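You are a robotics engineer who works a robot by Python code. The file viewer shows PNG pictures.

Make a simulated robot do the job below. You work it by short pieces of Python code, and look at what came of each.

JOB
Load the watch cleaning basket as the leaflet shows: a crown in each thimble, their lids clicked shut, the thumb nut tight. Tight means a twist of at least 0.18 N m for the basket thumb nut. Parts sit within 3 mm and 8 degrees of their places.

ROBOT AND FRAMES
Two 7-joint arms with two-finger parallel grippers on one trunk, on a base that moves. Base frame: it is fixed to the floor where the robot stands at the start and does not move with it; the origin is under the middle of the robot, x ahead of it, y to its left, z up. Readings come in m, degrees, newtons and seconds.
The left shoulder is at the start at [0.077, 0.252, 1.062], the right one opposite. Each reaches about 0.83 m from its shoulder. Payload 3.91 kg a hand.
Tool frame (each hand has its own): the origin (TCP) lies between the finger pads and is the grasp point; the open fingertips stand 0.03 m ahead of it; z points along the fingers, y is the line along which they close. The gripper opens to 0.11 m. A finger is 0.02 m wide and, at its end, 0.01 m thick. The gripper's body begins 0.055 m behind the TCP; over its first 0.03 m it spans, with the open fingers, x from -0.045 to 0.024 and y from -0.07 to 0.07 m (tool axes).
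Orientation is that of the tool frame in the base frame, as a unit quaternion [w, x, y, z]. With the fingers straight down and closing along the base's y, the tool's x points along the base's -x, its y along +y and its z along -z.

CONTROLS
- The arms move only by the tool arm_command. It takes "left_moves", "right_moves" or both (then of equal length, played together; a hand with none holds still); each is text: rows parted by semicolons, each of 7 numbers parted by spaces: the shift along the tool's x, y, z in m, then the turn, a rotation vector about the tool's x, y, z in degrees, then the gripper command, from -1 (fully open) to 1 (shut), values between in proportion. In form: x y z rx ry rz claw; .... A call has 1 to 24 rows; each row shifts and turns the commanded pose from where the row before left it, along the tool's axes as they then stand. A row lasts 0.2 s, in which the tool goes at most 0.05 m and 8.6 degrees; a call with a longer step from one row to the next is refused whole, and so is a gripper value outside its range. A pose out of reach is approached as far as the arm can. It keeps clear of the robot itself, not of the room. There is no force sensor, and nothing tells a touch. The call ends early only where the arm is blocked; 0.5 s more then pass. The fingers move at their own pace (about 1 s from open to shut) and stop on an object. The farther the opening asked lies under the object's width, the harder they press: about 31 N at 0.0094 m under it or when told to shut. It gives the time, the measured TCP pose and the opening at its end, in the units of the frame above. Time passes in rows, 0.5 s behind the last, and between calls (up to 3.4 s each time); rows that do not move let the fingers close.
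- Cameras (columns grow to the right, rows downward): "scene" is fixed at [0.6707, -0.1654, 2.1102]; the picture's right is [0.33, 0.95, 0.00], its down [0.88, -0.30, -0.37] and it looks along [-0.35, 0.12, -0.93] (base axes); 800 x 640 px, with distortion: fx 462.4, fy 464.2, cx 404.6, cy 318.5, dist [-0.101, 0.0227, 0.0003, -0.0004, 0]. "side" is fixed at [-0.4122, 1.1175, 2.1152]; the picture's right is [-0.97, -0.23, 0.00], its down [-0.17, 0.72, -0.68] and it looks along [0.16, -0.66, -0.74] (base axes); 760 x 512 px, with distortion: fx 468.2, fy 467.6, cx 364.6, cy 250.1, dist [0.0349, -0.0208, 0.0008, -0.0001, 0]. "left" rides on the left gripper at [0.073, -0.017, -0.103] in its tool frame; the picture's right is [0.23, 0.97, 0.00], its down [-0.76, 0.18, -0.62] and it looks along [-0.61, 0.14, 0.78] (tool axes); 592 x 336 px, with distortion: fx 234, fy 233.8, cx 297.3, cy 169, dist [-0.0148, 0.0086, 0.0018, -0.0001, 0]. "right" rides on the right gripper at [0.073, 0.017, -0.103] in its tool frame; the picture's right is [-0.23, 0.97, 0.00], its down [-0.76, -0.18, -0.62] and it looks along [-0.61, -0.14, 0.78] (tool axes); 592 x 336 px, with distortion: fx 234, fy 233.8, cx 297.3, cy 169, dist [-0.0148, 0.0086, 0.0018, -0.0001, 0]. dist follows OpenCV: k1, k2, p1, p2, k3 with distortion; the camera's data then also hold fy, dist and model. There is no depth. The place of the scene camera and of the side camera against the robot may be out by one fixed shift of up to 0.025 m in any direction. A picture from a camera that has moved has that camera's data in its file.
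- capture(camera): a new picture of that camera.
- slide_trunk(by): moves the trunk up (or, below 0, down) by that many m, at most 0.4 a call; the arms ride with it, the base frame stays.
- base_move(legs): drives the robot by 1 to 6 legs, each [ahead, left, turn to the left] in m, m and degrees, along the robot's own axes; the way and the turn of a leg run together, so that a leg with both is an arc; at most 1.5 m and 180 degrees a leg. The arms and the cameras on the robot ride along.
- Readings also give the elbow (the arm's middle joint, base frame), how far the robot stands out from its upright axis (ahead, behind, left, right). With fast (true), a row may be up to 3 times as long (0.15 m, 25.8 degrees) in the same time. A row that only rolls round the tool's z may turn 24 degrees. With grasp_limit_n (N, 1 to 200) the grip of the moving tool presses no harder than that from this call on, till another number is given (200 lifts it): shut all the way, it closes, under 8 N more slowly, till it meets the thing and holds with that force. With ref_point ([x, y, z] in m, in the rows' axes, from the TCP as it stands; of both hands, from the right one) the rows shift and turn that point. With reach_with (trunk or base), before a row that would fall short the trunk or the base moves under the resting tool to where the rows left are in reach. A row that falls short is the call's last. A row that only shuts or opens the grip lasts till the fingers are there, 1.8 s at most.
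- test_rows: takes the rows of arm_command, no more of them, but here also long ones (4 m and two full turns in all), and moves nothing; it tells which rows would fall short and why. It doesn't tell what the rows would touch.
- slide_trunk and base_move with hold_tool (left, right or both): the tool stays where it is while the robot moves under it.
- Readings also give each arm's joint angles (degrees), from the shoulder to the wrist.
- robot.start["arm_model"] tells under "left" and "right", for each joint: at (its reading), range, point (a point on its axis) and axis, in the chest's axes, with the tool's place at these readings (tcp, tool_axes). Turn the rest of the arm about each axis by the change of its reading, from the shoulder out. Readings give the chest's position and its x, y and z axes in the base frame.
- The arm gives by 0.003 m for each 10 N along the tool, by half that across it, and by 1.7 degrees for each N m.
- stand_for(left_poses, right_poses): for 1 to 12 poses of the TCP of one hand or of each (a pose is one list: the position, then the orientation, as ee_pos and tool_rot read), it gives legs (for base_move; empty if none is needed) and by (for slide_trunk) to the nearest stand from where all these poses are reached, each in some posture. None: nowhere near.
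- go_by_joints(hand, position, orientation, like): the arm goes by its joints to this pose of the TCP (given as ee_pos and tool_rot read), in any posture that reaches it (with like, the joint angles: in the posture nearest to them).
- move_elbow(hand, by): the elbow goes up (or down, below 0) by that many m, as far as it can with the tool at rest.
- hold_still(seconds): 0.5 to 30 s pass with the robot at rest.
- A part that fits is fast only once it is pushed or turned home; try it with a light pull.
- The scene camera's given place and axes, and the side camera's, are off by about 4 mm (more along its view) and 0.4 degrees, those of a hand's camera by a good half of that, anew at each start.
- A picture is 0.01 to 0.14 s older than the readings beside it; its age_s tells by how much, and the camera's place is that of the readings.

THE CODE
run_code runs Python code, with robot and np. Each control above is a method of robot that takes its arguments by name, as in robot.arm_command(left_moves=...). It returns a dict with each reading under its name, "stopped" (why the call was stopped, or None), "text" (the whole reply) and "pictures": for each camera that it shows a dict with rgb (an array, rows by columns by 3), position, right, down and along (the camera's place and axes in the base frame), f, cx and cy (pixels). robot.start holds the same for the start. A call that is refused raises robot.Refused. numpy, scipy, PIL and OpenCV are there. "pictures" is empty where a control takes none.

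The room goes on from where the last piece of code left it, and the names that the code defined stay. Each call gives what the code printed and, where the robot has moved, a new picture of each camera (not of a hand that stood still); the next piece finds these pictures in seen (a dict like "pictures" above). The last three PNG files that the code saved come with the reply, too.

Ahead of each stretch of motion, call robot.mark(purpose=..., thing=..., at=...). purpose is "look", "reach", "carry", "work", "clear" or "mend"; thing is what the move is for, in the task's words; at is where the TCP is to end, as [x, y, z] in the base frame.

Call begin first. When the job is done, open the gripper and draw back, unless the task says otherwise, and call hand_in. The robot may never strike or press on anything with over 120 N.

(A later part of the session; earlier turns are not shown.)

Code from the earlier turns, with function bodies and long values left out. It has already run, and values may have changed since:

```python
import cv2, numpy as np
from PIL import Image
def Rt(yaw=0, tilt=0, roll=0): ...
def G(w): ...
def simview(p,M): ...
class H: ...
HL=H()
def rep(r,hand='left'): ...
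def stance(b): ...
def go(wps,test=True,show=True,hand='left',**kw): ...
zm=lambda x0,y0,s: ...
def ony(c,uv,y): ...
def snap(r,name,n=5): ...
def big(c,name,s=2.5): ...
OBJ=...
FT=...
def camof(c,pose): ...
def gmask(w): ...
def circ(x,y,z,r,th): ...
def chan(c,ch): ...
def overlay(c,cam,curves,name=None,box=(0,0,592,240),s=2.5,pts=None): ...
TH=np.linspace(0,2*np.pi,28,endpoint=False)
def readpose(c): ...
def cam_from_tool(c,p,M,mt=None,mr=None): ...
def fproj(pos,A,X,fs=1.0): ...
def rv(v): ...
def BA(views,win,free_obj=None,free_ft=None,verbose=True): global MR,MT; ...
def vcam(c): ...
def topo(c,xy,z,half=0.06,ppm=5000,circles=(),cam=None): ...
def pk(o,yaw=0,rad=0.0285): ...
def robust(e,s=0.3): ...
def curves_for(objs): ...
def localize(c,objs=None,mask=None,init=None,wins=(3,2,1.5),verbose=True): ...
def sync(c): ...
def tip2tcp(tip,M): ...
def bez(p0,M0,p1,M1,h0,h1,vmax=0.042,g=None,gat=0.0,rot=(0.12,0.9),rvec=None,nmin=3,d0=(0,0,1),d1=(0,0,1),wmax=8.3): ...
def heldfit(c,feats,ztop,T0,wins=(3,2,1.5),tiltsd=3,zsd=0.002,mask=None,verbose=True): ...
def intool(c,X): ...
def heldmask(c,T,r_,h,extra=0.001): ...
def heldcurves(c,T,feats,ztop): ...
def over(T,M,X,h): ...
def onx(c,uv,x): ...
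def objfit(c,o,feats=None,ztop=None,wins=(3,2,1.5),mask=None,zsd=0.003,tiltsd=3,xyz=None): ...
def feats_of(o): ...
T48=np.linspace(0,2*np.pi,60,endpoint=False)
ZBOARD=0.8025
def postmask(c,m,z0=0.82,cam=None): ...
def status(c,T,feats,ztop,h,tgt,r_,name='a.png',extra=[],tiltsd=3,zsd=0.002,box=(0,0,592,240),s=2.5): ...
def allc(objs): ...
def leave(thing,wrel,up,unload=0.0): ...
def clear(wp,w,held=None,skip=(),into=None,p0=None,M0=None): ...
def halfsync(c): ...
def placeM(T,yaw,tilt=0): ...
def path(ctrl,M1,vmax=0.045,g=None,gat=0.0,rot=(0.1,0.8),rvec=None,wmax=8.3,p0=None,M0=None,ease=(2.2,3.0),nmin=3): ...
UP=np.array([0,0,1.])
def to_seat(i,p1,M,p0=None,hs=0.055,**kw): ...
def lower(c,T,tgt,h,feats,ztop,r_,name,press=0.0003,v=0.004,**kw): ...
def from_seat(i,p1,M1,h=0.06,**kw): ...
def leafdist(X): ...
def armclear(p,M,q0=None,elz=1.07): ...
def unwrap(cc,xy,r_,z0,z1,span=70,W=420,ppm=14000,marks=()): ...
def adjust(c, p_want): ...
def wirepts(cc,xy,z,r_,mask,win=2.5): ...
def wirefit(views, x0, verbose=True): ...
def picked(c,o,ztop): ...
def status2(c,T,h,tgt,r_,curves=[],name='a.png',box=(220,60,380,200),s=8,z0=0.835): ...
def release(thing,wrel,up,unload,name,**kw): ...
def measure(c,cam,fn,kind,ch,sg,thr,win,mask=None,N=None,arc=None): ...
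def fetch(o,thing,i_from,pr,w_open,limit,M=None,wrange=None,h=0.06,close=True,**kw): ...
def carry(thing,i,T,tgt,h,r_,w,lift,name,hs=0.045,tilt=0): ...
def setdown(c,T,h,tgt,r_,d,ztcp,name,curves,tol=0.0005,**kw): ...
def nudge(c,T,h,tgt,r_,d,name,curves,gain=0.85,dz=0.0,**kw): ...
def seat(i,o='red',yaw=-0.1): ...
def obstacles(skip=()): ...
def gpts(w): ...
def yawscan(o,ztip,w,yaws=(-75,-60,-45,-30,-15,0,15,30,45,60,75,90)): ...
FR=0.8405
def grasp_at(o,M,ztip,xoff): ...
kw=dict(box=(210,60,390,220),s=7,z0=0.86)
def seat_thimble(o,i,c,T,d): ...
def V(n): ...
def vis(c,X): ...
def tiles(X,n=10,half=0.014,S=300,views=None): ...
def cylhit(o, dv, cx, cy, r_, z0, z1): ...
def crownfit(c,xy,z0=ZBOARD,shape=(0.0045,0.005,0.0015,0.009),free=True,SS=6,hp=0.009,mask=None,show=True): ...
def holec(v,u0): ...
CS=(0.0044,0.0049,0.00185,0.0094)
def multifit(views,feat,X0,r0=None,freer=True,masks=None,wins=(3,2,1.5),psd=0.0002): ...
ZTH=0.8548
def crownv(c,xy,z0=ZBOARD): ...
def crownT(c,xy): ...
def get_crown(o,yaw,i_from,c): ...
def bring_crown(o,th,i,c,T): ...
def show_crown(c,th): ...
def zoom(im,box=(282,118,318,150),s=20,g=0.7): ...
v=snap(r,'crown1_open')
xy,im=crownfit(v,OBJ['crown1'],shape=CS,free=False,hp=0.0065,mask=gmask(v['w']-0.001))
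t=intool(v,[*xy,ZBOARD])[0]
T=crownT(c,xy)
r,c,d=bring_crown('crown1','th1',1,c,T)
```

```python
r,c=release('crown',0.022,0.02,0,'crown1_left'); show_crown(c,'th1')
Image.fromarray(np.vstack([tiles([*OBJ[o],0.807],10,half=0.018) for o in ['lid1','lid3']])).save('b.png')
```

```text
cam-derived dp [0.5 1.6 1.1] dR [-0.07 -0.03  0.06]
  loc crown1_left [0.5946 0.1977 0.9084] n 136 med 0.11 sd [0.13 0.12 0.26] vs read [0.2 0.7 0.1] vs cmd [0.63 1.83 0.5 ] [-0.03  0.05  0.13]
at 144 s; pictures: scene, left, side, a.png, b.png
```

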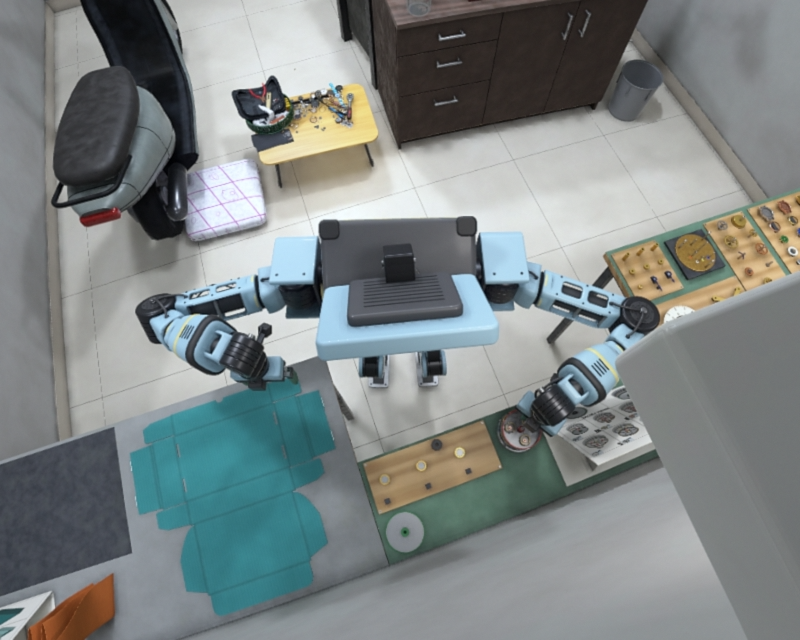

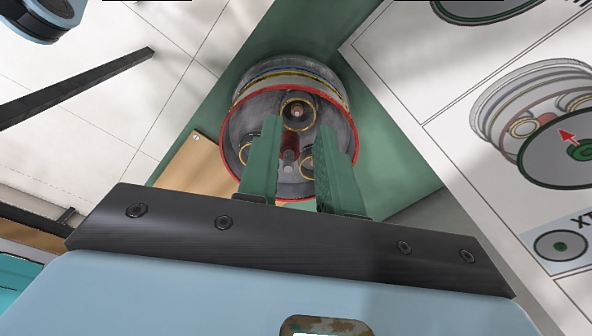

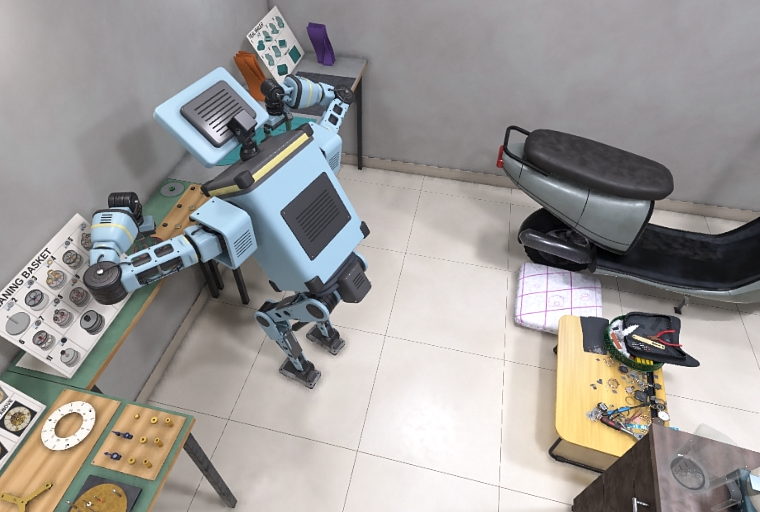

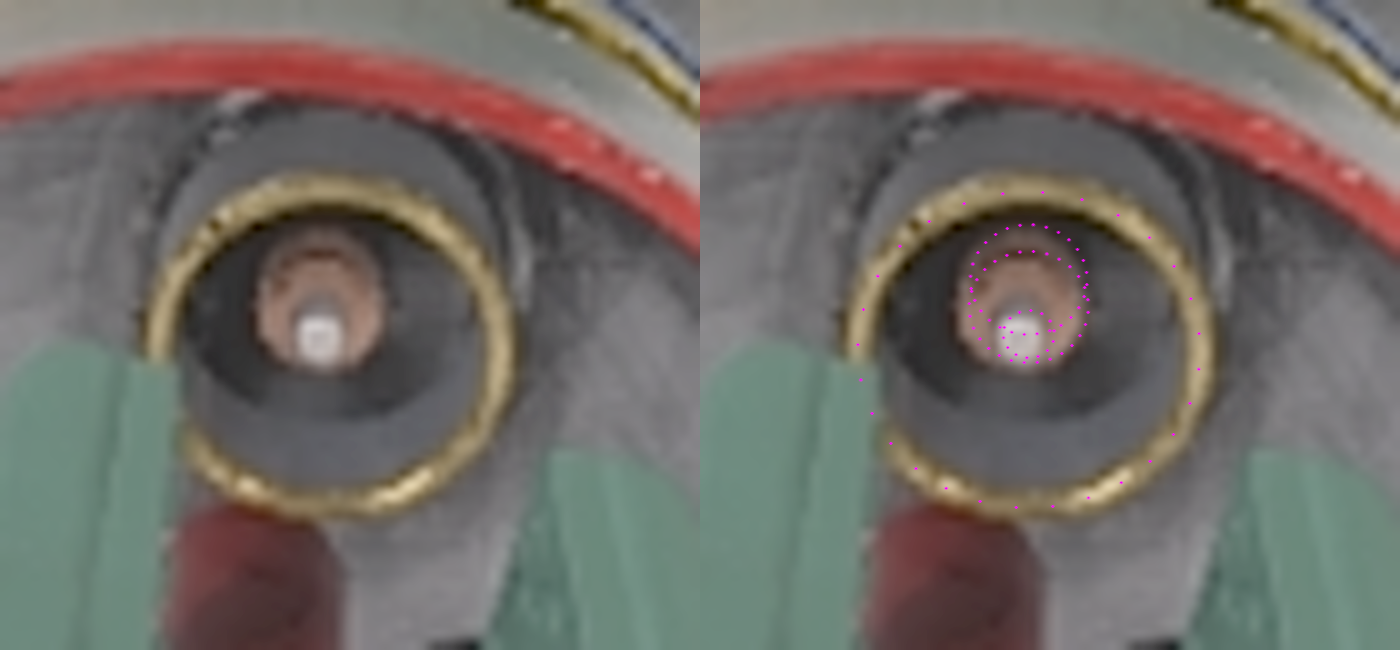

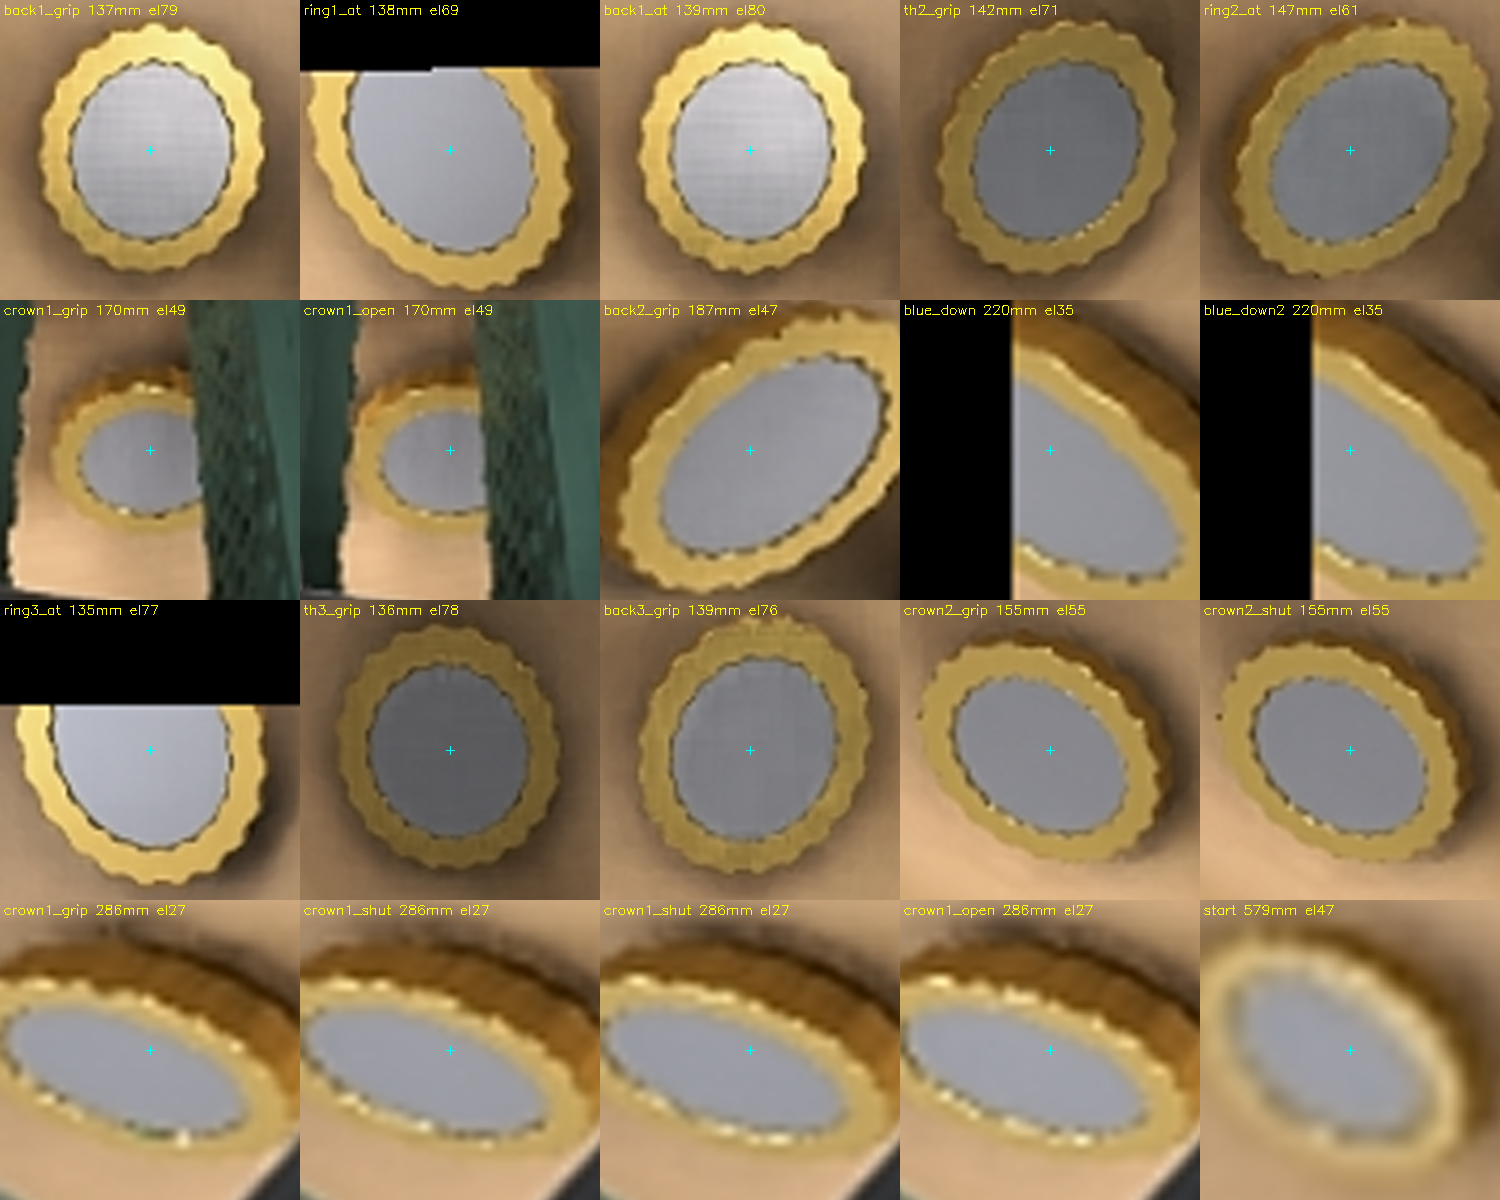

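```python
ims=[unwrap(V(n),np.array(OBJ[o]),0.0136,0.796,0.814,span=100,W=330,ppm=25000) for n,o in [('crown1_open','lid3'),('crown2_grip','lid3'),('back2_grip','lid1'),('crown1_grip','lid1')]]
Image.fromarray(np.hstack(ims)).save('a.png')
v=V('leaflet'); Image.fromarray(cv2.resize(v['rgb'],None,fx=2.6,fy=2.6,interpolation=cv2.INTER_CUBIC)).save('b.png')
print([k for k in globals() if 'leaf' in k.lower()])
```

```text
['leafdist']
at 144 s; pictures: a.png, b.png
```

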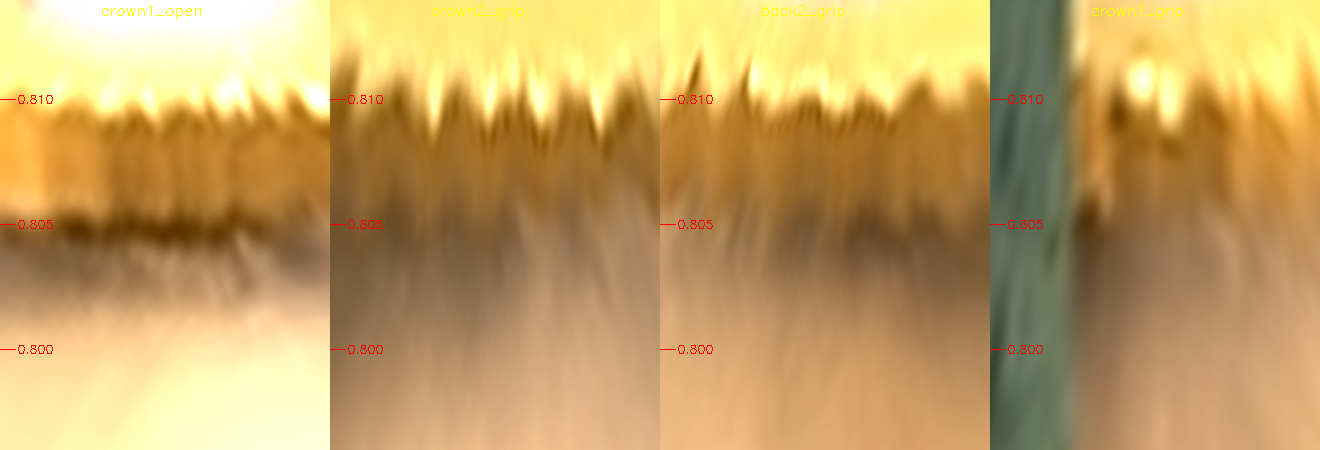

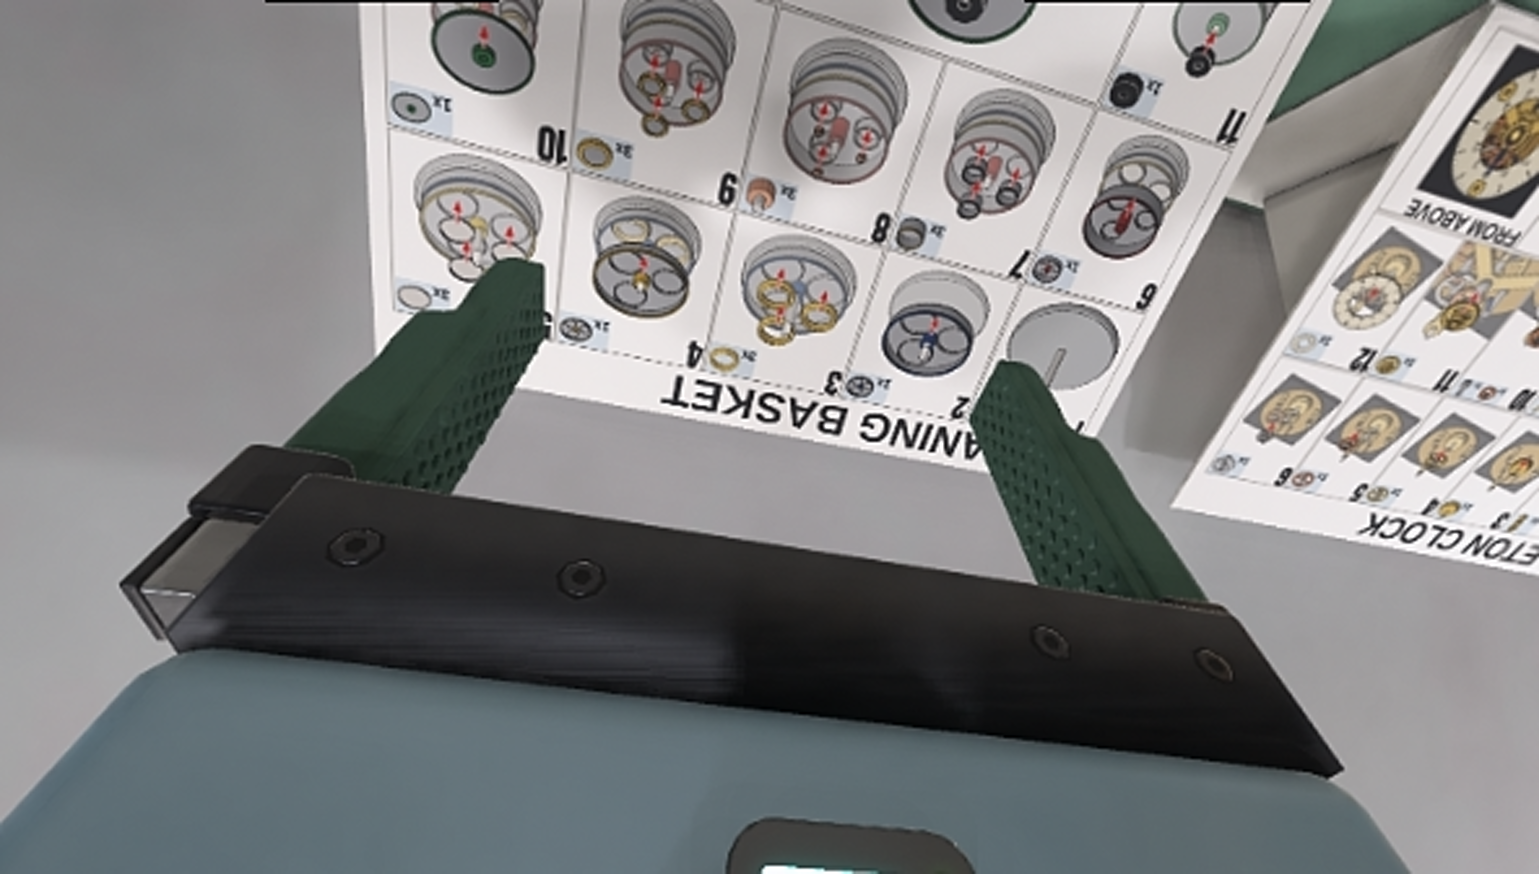

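```python
ZL=FT['lidi'][0]; HLID=ZL-ZBOARD; HBAND=ZL-0.8052
def lidcurves(c,T): return [(circ(0,0,z,q,TH)@T[1].T+T[0])@c['tM'].T+c['tp'] for z,q in((0,0.0095),(0.0002,0.0137),(-HBAND,0.0137))]
def reach_lid(o,yaw,xoff,i_from,c,h=0.085):
    halfsync(c); M=Rt(yaw,0); pr=grasp_at(o,M,0.8052+0.0022+0.0006,xoff)
    r,v=fetch(o,'thimble lid',i_from,pr,0.039,22,M=M,h=h,close=False)
    T=heldfit(v,['lidi'],ZL,intool(v,[*OBJ[o],ZL]),zsd=0.0005,tiltsd=0.3); print('band bottom in tool z',(T[0][2]+HBAND)*1e3)
    overlay(v,vcam(v),lidcurves(v,T),'b.png',box=(240,80,360,170),s=8); return r,v,T
r,c,T=reach_lid('lid1',-60,0.0015,1,c)
```

```text
clear {'stack': np.float64(11.1), 'ped0': np.float64(12.9), 'nut': np.float64(18.1), 'post': np.float64(21.2), 'leaf': np.float64(27.8)}
left t 146.5 stop None p [0.6051 0.003  0.839 ] dp mm [-0.8 -0.6  1. ] dR [ 0.16  0.04 -0.1 ] w 0.0387 q [119.2, 38.5, -92.3, 112.7, -93.8, 87.1, -147.7]
  cam-derived dp [-0.6 -0.8 -0.3] dR [ 0.03 -0.03  0.09]
  loc lid1_grip [0.6052 0.0036 0.8384] n 14 med 0.11 sd [0.5  0.26 0.54] vs read [0.  0.6 0.1] vs cmd [-0.7   0.01  0.45] [0.11 0.   0.02]
  held [ 1.026  -0.0922 28.3389] shift [-0.54 -0.39  0.48] tilt [-0.05  0.08] n 42 med 0.19 sd [0.25 0.11 0.44 0.51 0.51]
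band bottom in tool z 32.77301388926333
at 147 s; pictures: scene, left, side, b.png
```

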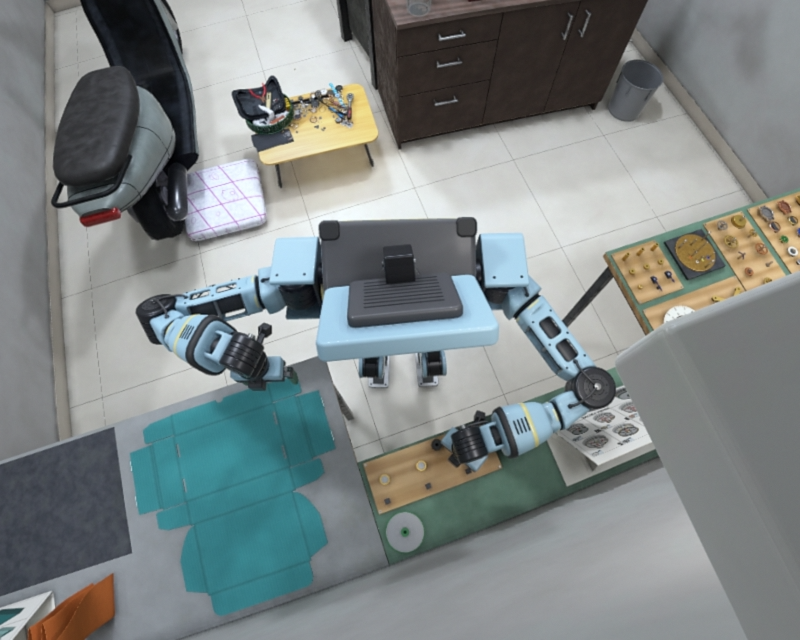

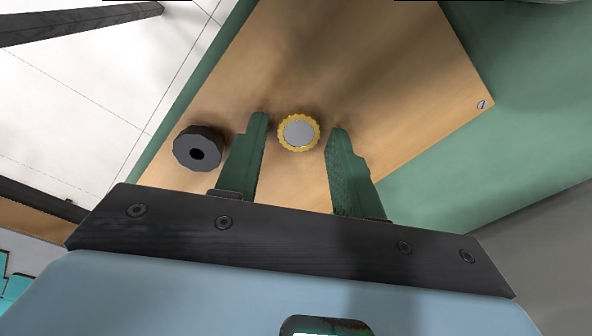

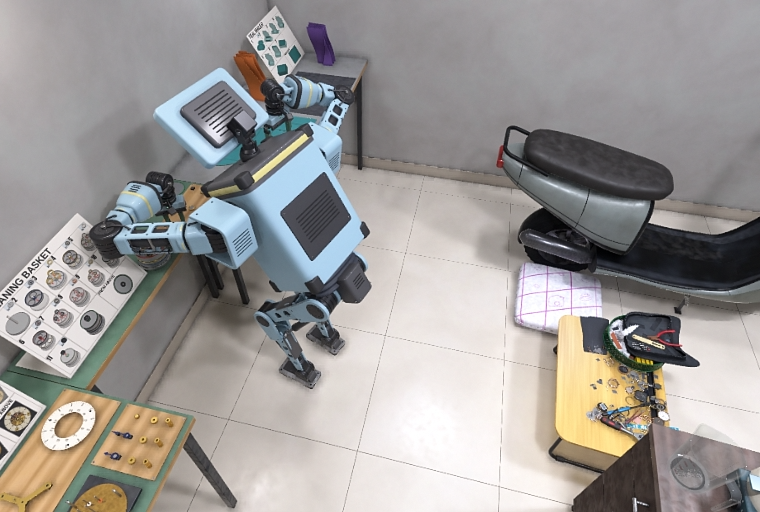

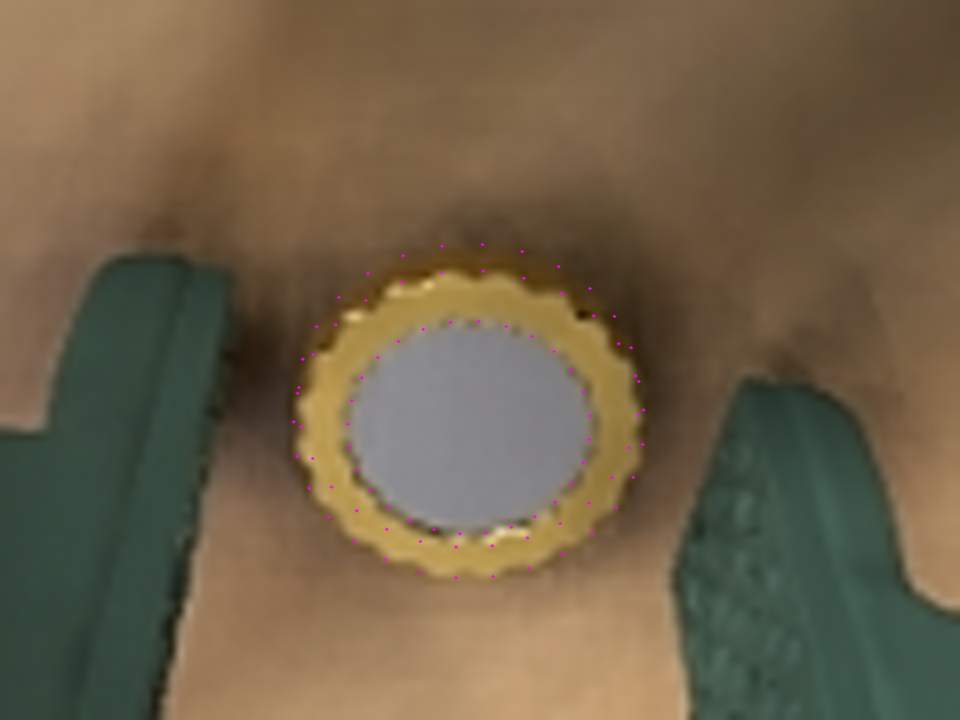

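```python
def close_lid(o,T):
    r=go([dict(p=HL.p-UP*np.clip(T[0][2]+HBAND-0.0322,-0.001,0.002),g=G(0.033)),dict(g=1)],grasp_limit_n=22); c=snap(r,o+'_shut'); localize(c)
    T=heldfit(c,['lidi'],ZL,picked(c,o,ZL),zsd=0.0005,tiltsd=1.5); overlay(c,vcam(c),lidcurves(c,T),'b.png',box=(240,80,360,170),s=8); return r,c,T
r,c,T=close_lid('lid1',T)
```

```text
left t 147.7 stop None p [0.6043 0.0028 0.8374] dp mm [-1.6 -0.8 -0. ] dR [ 0.16  0.04 -0.1 ] w 0.0253 q [119.1, 38.5, -92.4, 112.7, -93.9, 87.0, -147.6]
  cam-derived dp [-0.9  0.3 -0.2] dR [ 0.06 -0.04  0.13]
  loc lid1_shut [0.6049 0.0037 0.8375] n 14 med 0.10 sd [0.5  0.26 0.53] vs read [0.3 0.3 0.3] vs cmd [-0.98  0.13  0.11] [ 0.12 -0.01  0.01]
  held [ 0.6293  0.0813 27.5517] shift [ 0.18 -0.15  0.35] tilt [-0.29  1.33] n 42 med 0.10 sd [0.27 0.11 0.46 1.87 1.8 ]
at 148 s; pictures: scene, left, side, b.png
```

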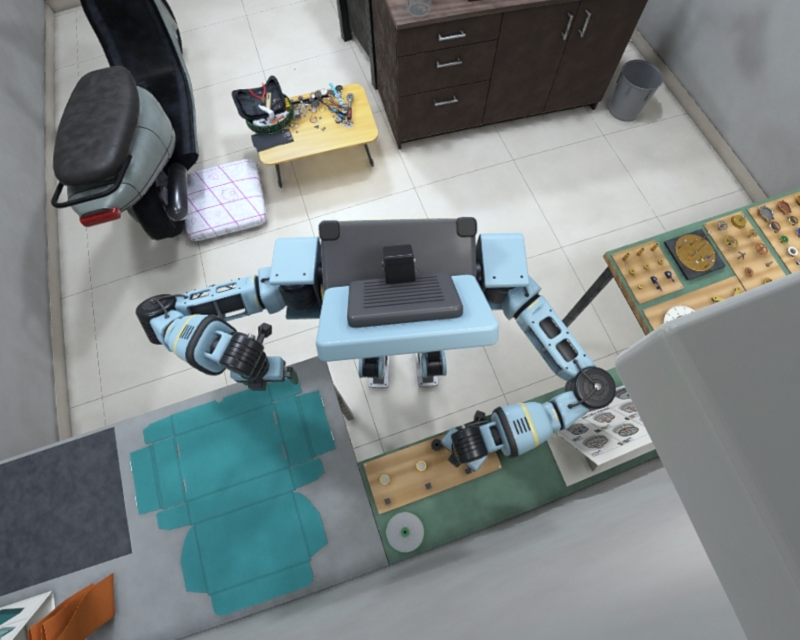

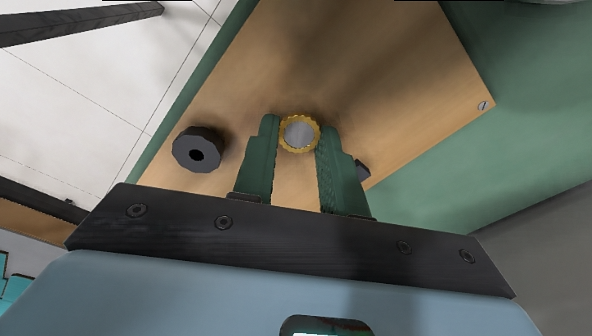

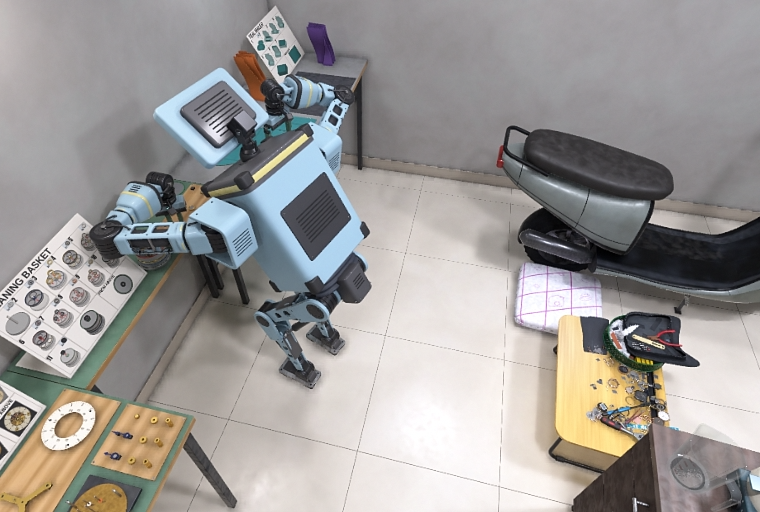

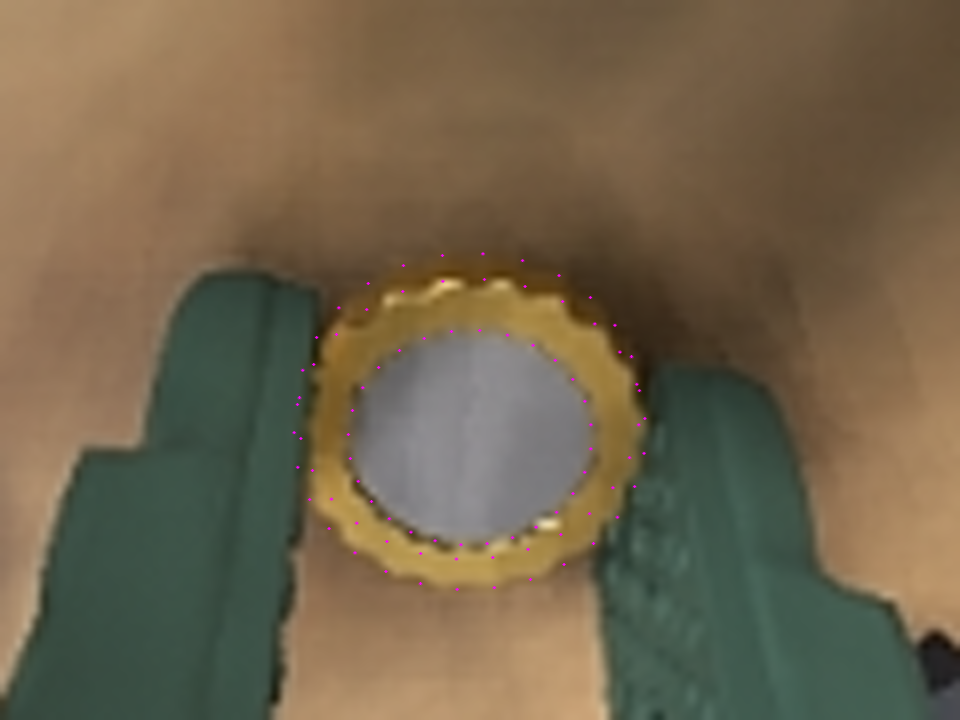

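```python
T=(T[0],c['tM'].T.copy())
halfsync(c); tgt=np.r_[OBJ['th1'],ZTH]
r,c=carry('thimble lid',1,T,tgt,HLID,0.0137,0.026,0.004,'lid1_over',hs=0.06)
T2=heldfit(c,['lidi'],ZL,T,zsd=0.0003,tiltsd=0.5); d=status2(c,T2,HLID,tgt,0.0137,lidcurves({'tM':readpose(c)[1],'tp':readpose(c)[0]},T2)[:0],**kw)
```

```text
clear {'stack': np.float64(6.5), 'post': np.float64(9.7), 'ped0': np.float64(19.0), 'nut': np.float64(23.7), 'leaf': np.float64(28.6)}
left t 150.1 stop None p [0.5939 0.1963 0.8929] dp mm [ 0.3 -1.6 -0.6] dR [ 0.16  0.04 -0.1 ] w 0.0253 q [120.9, 74.1, -84.8, 129.3, -87.7, 93.4, -166.8]
  cam-derived dp [-1.9 -0.3 -0.9] dR [ 0.05 -0.06  0.08]
  held [ 0.71    0.1132 27.4313] shift [-0.01  0.09  0.12] tilt [-0.05  0.18] n 40 med 0.11 sd [0.18 0.09 0.28 0.82 0.81]
  loc lid1_over [0.5939 0.1977 0.8933] n 69 med 0.10 sd [0.13 0.13 0.31] vs read [1.1 0.6 0.6] vs cmd [ 0.22 -0.27 -0.2 ] [ 0.04 -0.03  0.03]
  part bottom - target [ 0.2342 -0.188   3.9234] axis [-0.0653  0.2674]
at 150 s; pictures: scene, left, side, a.png
```

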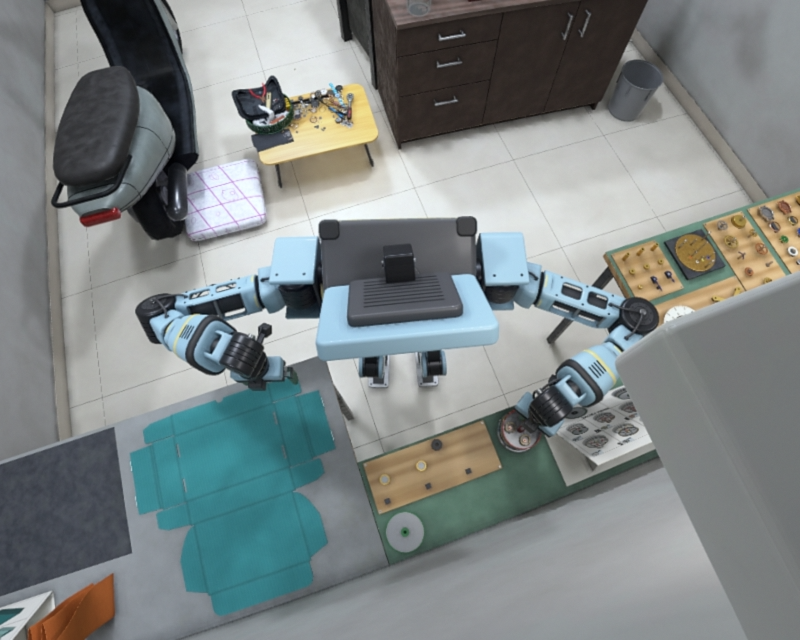

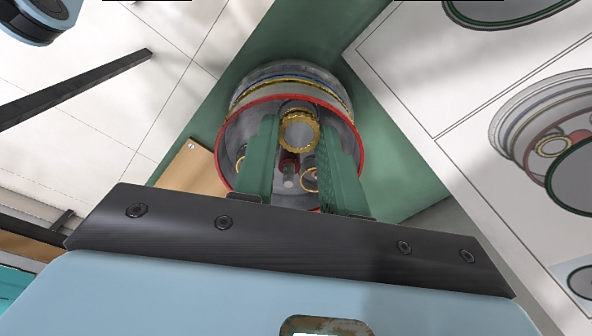

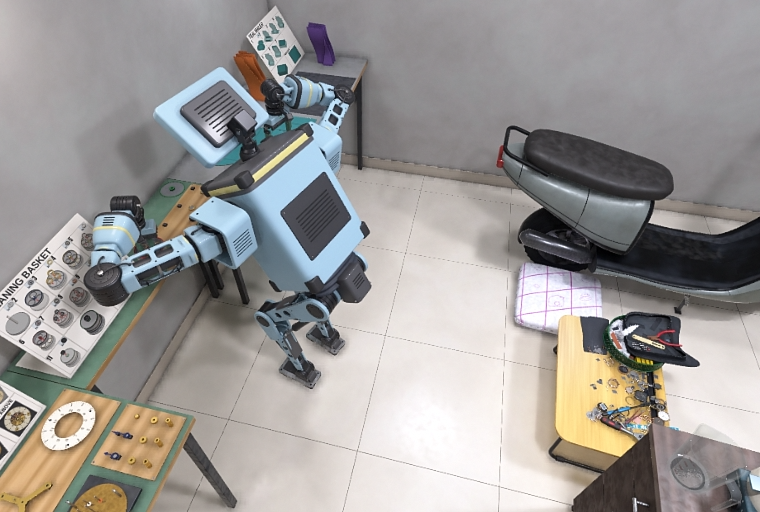

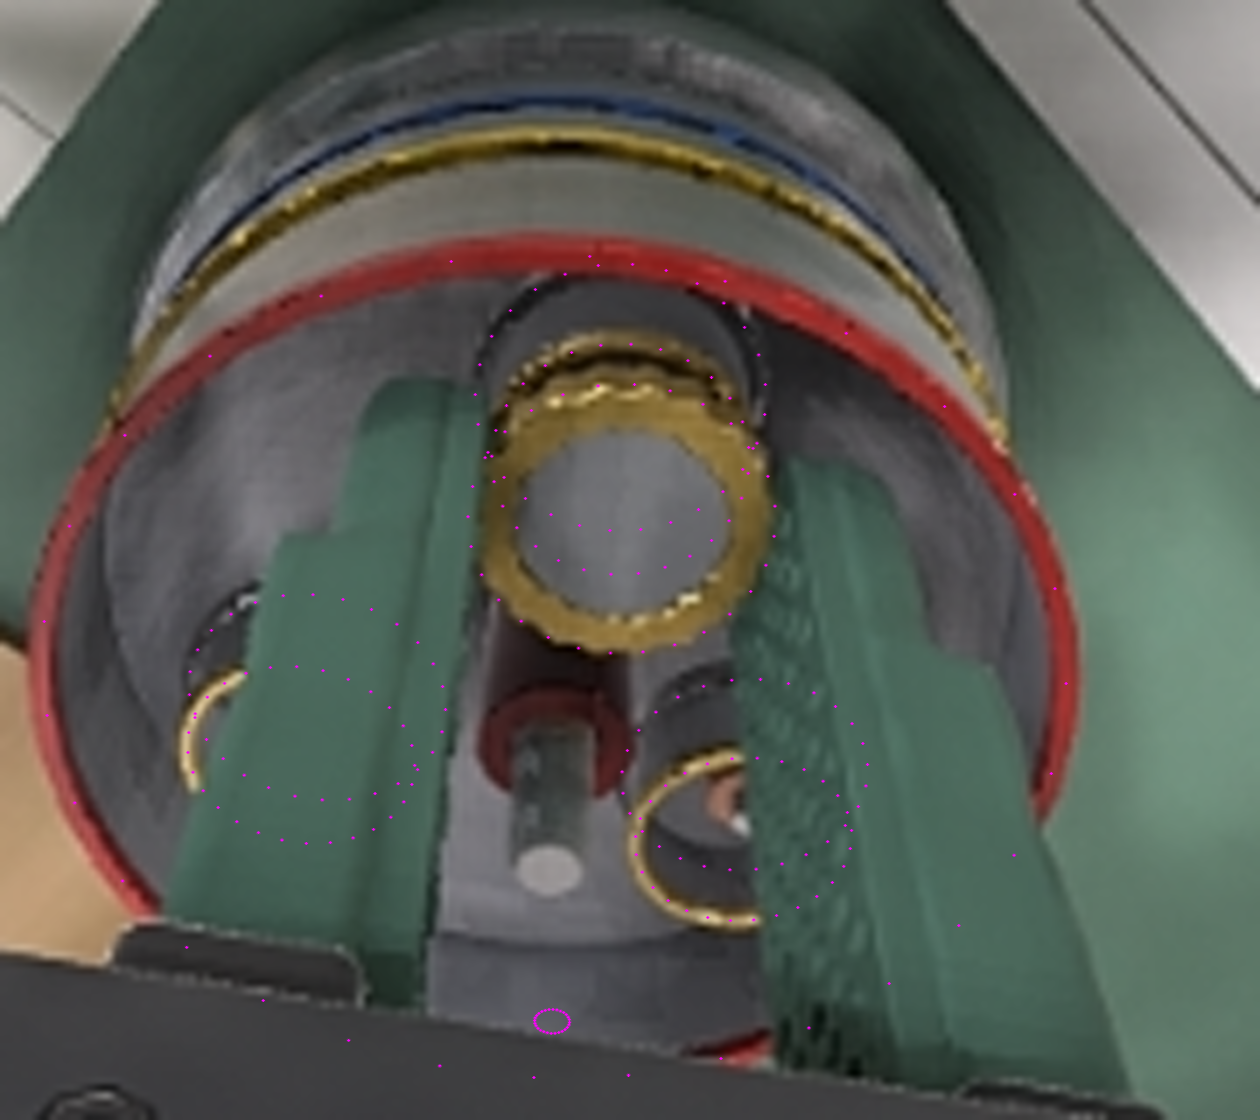

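```python
PLUG=HLID-HBAND
def lidstat(c,T,tgt,name='a.png'):
    T=heldfit(c,['lidi'],ZL,T,zsd=0.0006,tiltsd=1.5)
    d=status2(c,T,HLID,tgt,0.0137,[],name=None,z0=0.86); print('  lid top z %.4f'%(c['tp']+c['tM']@T[0])[2],'band gap mm %.2f'%((d[2]+PLUG)*1e3))
    a_=overlay(c,vcam(c),[],None,box=(265,85,335,160),s=10); b_=overlay(c,vcam(c),allc(['red'])+lidcurves(c,T)+[circ(*tgt[:2],FR,0.0128,T48)],None,box=(265,85,335,160),s=10)
    Image.fromarray((255*(np.hstack([a_,b_])/255.)**0.7).astype(np.uint8)).save(name); return T,d
p1=HL.p-np.r_[0,0,d[2]+PLUG+0.0005]
r=go([dict(p=p1,n=3)]); c=snap(r,'lid1_down'); T3,d=lidstat(c,T2,tgt)
```

```text
left t 151.1 stop None p [0.5924 0.1965 0.8875] dp mm [-1.2 -1.4  1.1] dR [0.06 0.1  0.1 ] w 0.0253 q [120.1, 74.1, -85.1, 129.3, -88.6, 92.8, -166.8]
  cam-derived dp [ 0.4 -1.3  1.3] dR [ 0.04 -0.06  0.09]
  held [ 0.8612  0.083  27.1797] shift [-0.1   0.11  0.25] tilt [0.28 0.64] n 41 med 0.10 sd [0.3  0.1  0.52 1.78 1.79]
  loc lid1_down [0.5937 0.1978 0.8878] n 69 med 0.12 sd [0.12 0.13 0.29] vs read [0.4 1.2 0.2] vs cmd [ 0.04 -0.12  1.44] [-0.02  0.02  0.14]
  part bottom - target [-0.1218 -0.0305 -1.3113] axis [0.2684 0.9716]
  lid top z 0.8606 band gap mm 1.39
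at 151 s; pictures: scene, left, side, a.png
```

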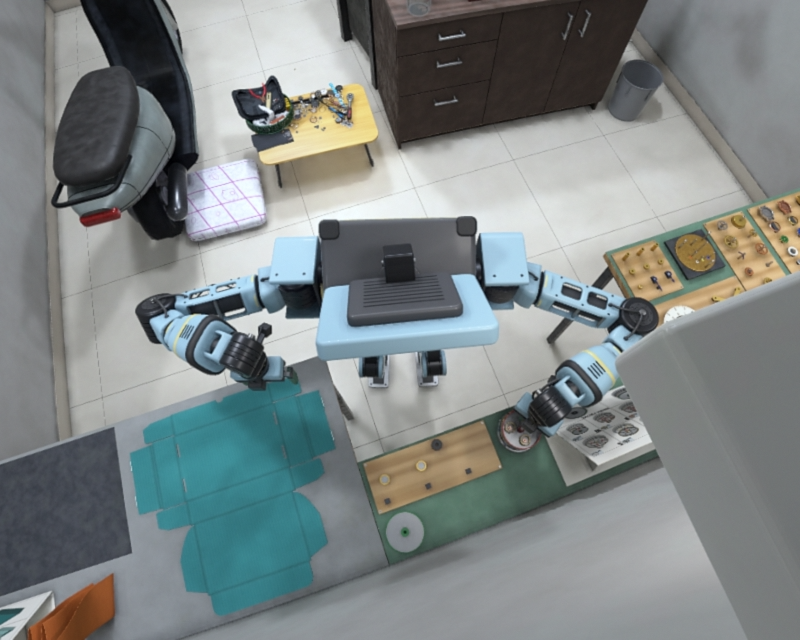

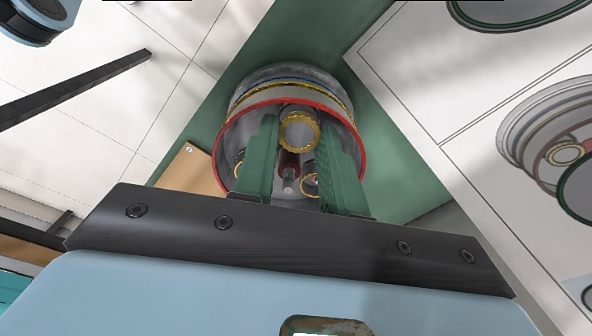

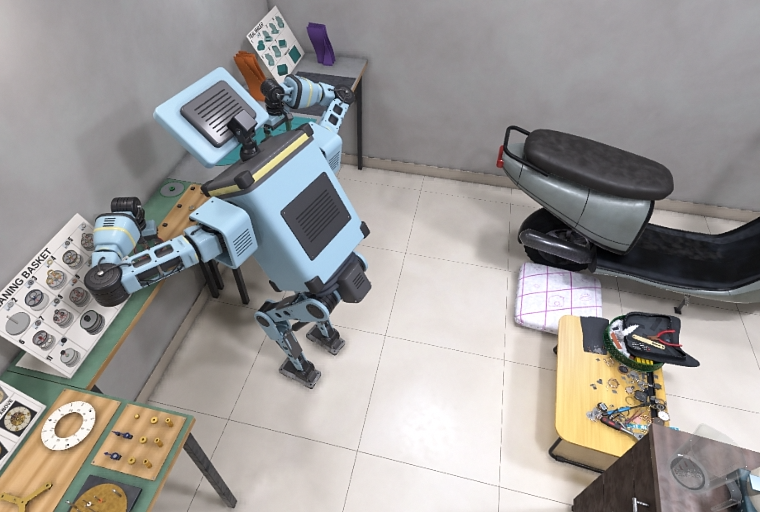

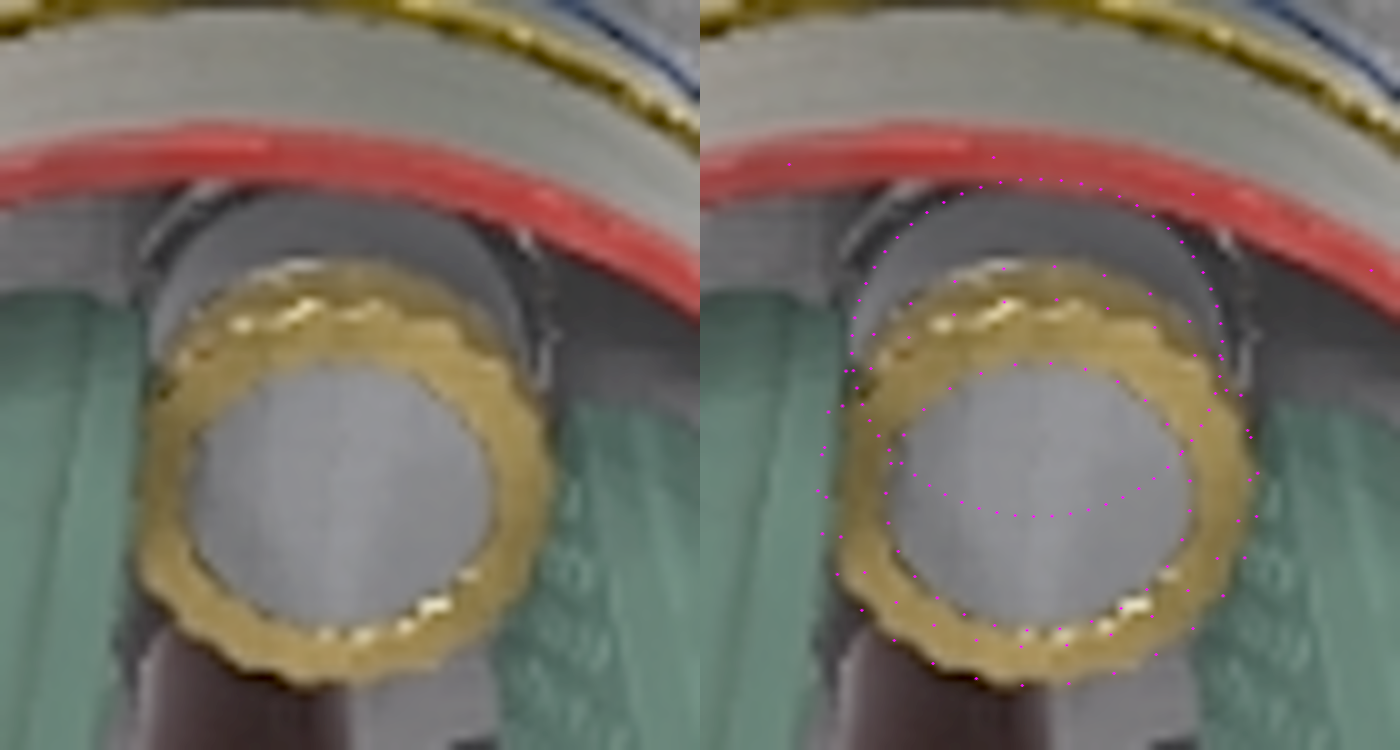

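```python
robot.mark(purpose='work',thing='thimble lid',at=list(HL.p-UP*0.001))
zfree=HL.p[2]
r=go([dict(p=HL.p-UP*0.006,n=3)]); c=snap(r,'lid1_press'); T4,d=lidstat(c,T3,tgt)
```

```text
left t 151.9 stop None p [0.5923 0.1965 0.8873] dp mm [-1.3 -1.4  6.9] dR [ 0.04 -0.16  0.1 ] w 0.0253 q [119.9, 74.3, -85.0, 129.3, -88.7, 92.5, -167.0]
  cam-derived dp [-1.5 -0.4  7.1] dR [-0.04 -0.2   0.14]
  held [ 0.9496  0.0662 27.0041] shift [-0.06  0.07  0.18] tilt [0.39 0.18] n 41 med 0.10 sd [0.3  0.1  0.52 1.77 1.77]
  loc lid1_press [0.5935 0.1979 0.8877] n 72 med 0.13 sd [0.12 0.13 0.29] vs read [1.1 0.8 0.2] vs cmd [-0.13 -0.07  7.33] [-0.07 -0.17  0.16]
  part bottom - target [-0.2846  0.0299 -1.2475] axis [0.4587 1.2034]
  lid top z 0.8607 band gap mm 1.45
at 152 s; pictures: scene, side, a.png
```

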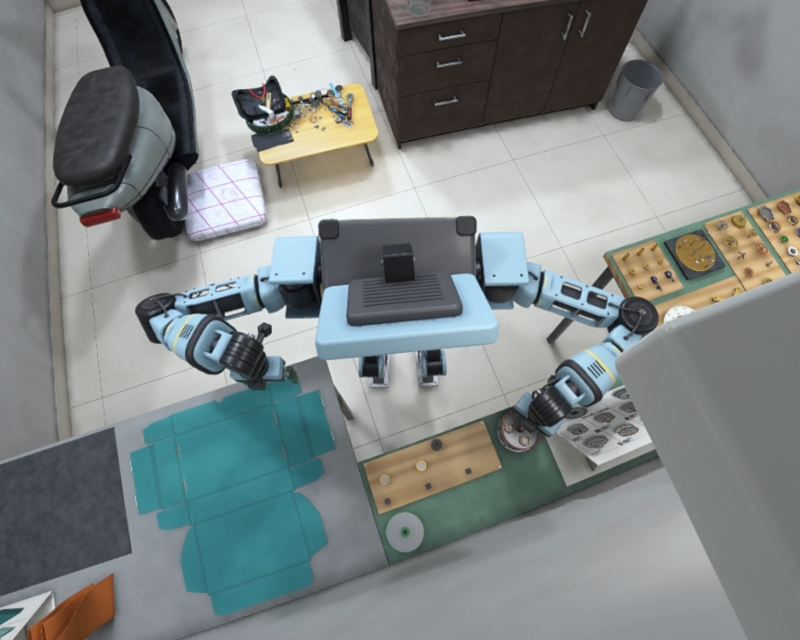

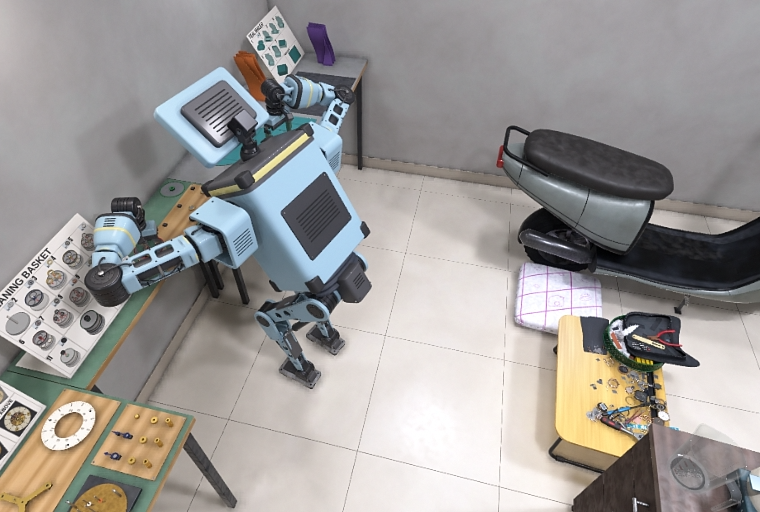

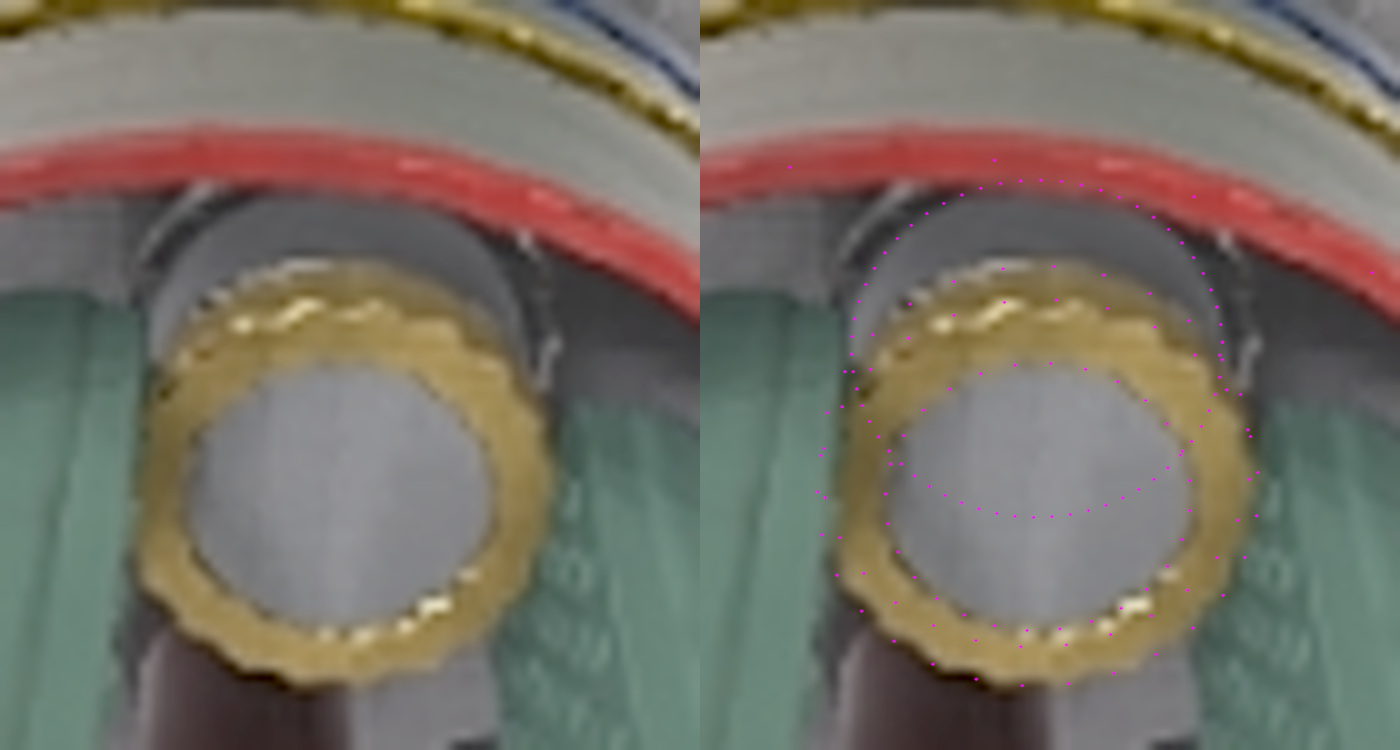

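```python
cp=c
r=go([dict(p=np.r_[HL.p[:2],zfree+0.0016+0.003],n=3)]); c=snap(r,'lid1_pull'); T5,d=lidstat(c,T2,tgt)
B=(272,92,328,130)
Image.fromarray(np.vstack([zoom(cp['rgb'],B,16,0.6),zoom(c['rgb'],B,16,0.6)])).save('b.png')
```

```text
left t 153.0 stop None p [0.5935 0.1968 0.8896] dp mm [-0.1 -1.1 -1.4] dR [0.06 0.1  0.1 ] w 0.0253 q [122.5, 74.3, -87.5, 129.2, -88.0, 92.3, -167.0]
  cam-derived dp [-0.9  0.8  0.1] dR [0.08 0.02 0.04]
  held [ 0.861   0.0952 27.1612] shift [-0.09  0.12  0.27] tilt [0.34 0.69] n 41 med 0.09 sd [0.3  0.1  0.52 1.77 1.77]
  loc lid1_pull [0.5939 0.1986 0.8905] n 69 med 0.10 sd [0.12 0.13 0.3 ] vs read [0.8 0.8 0.2] vs cmd [ 0.28  0.7  -0.47] [-0.    0.06  0.11]
  part bottom - target [0.0978 0.7979 1.3994] axis [0.3623 0.9968]
  lid top z 0.8633 band gap mm 4.10
at 153 s; pictures: scene, side, a.png, b.png
```

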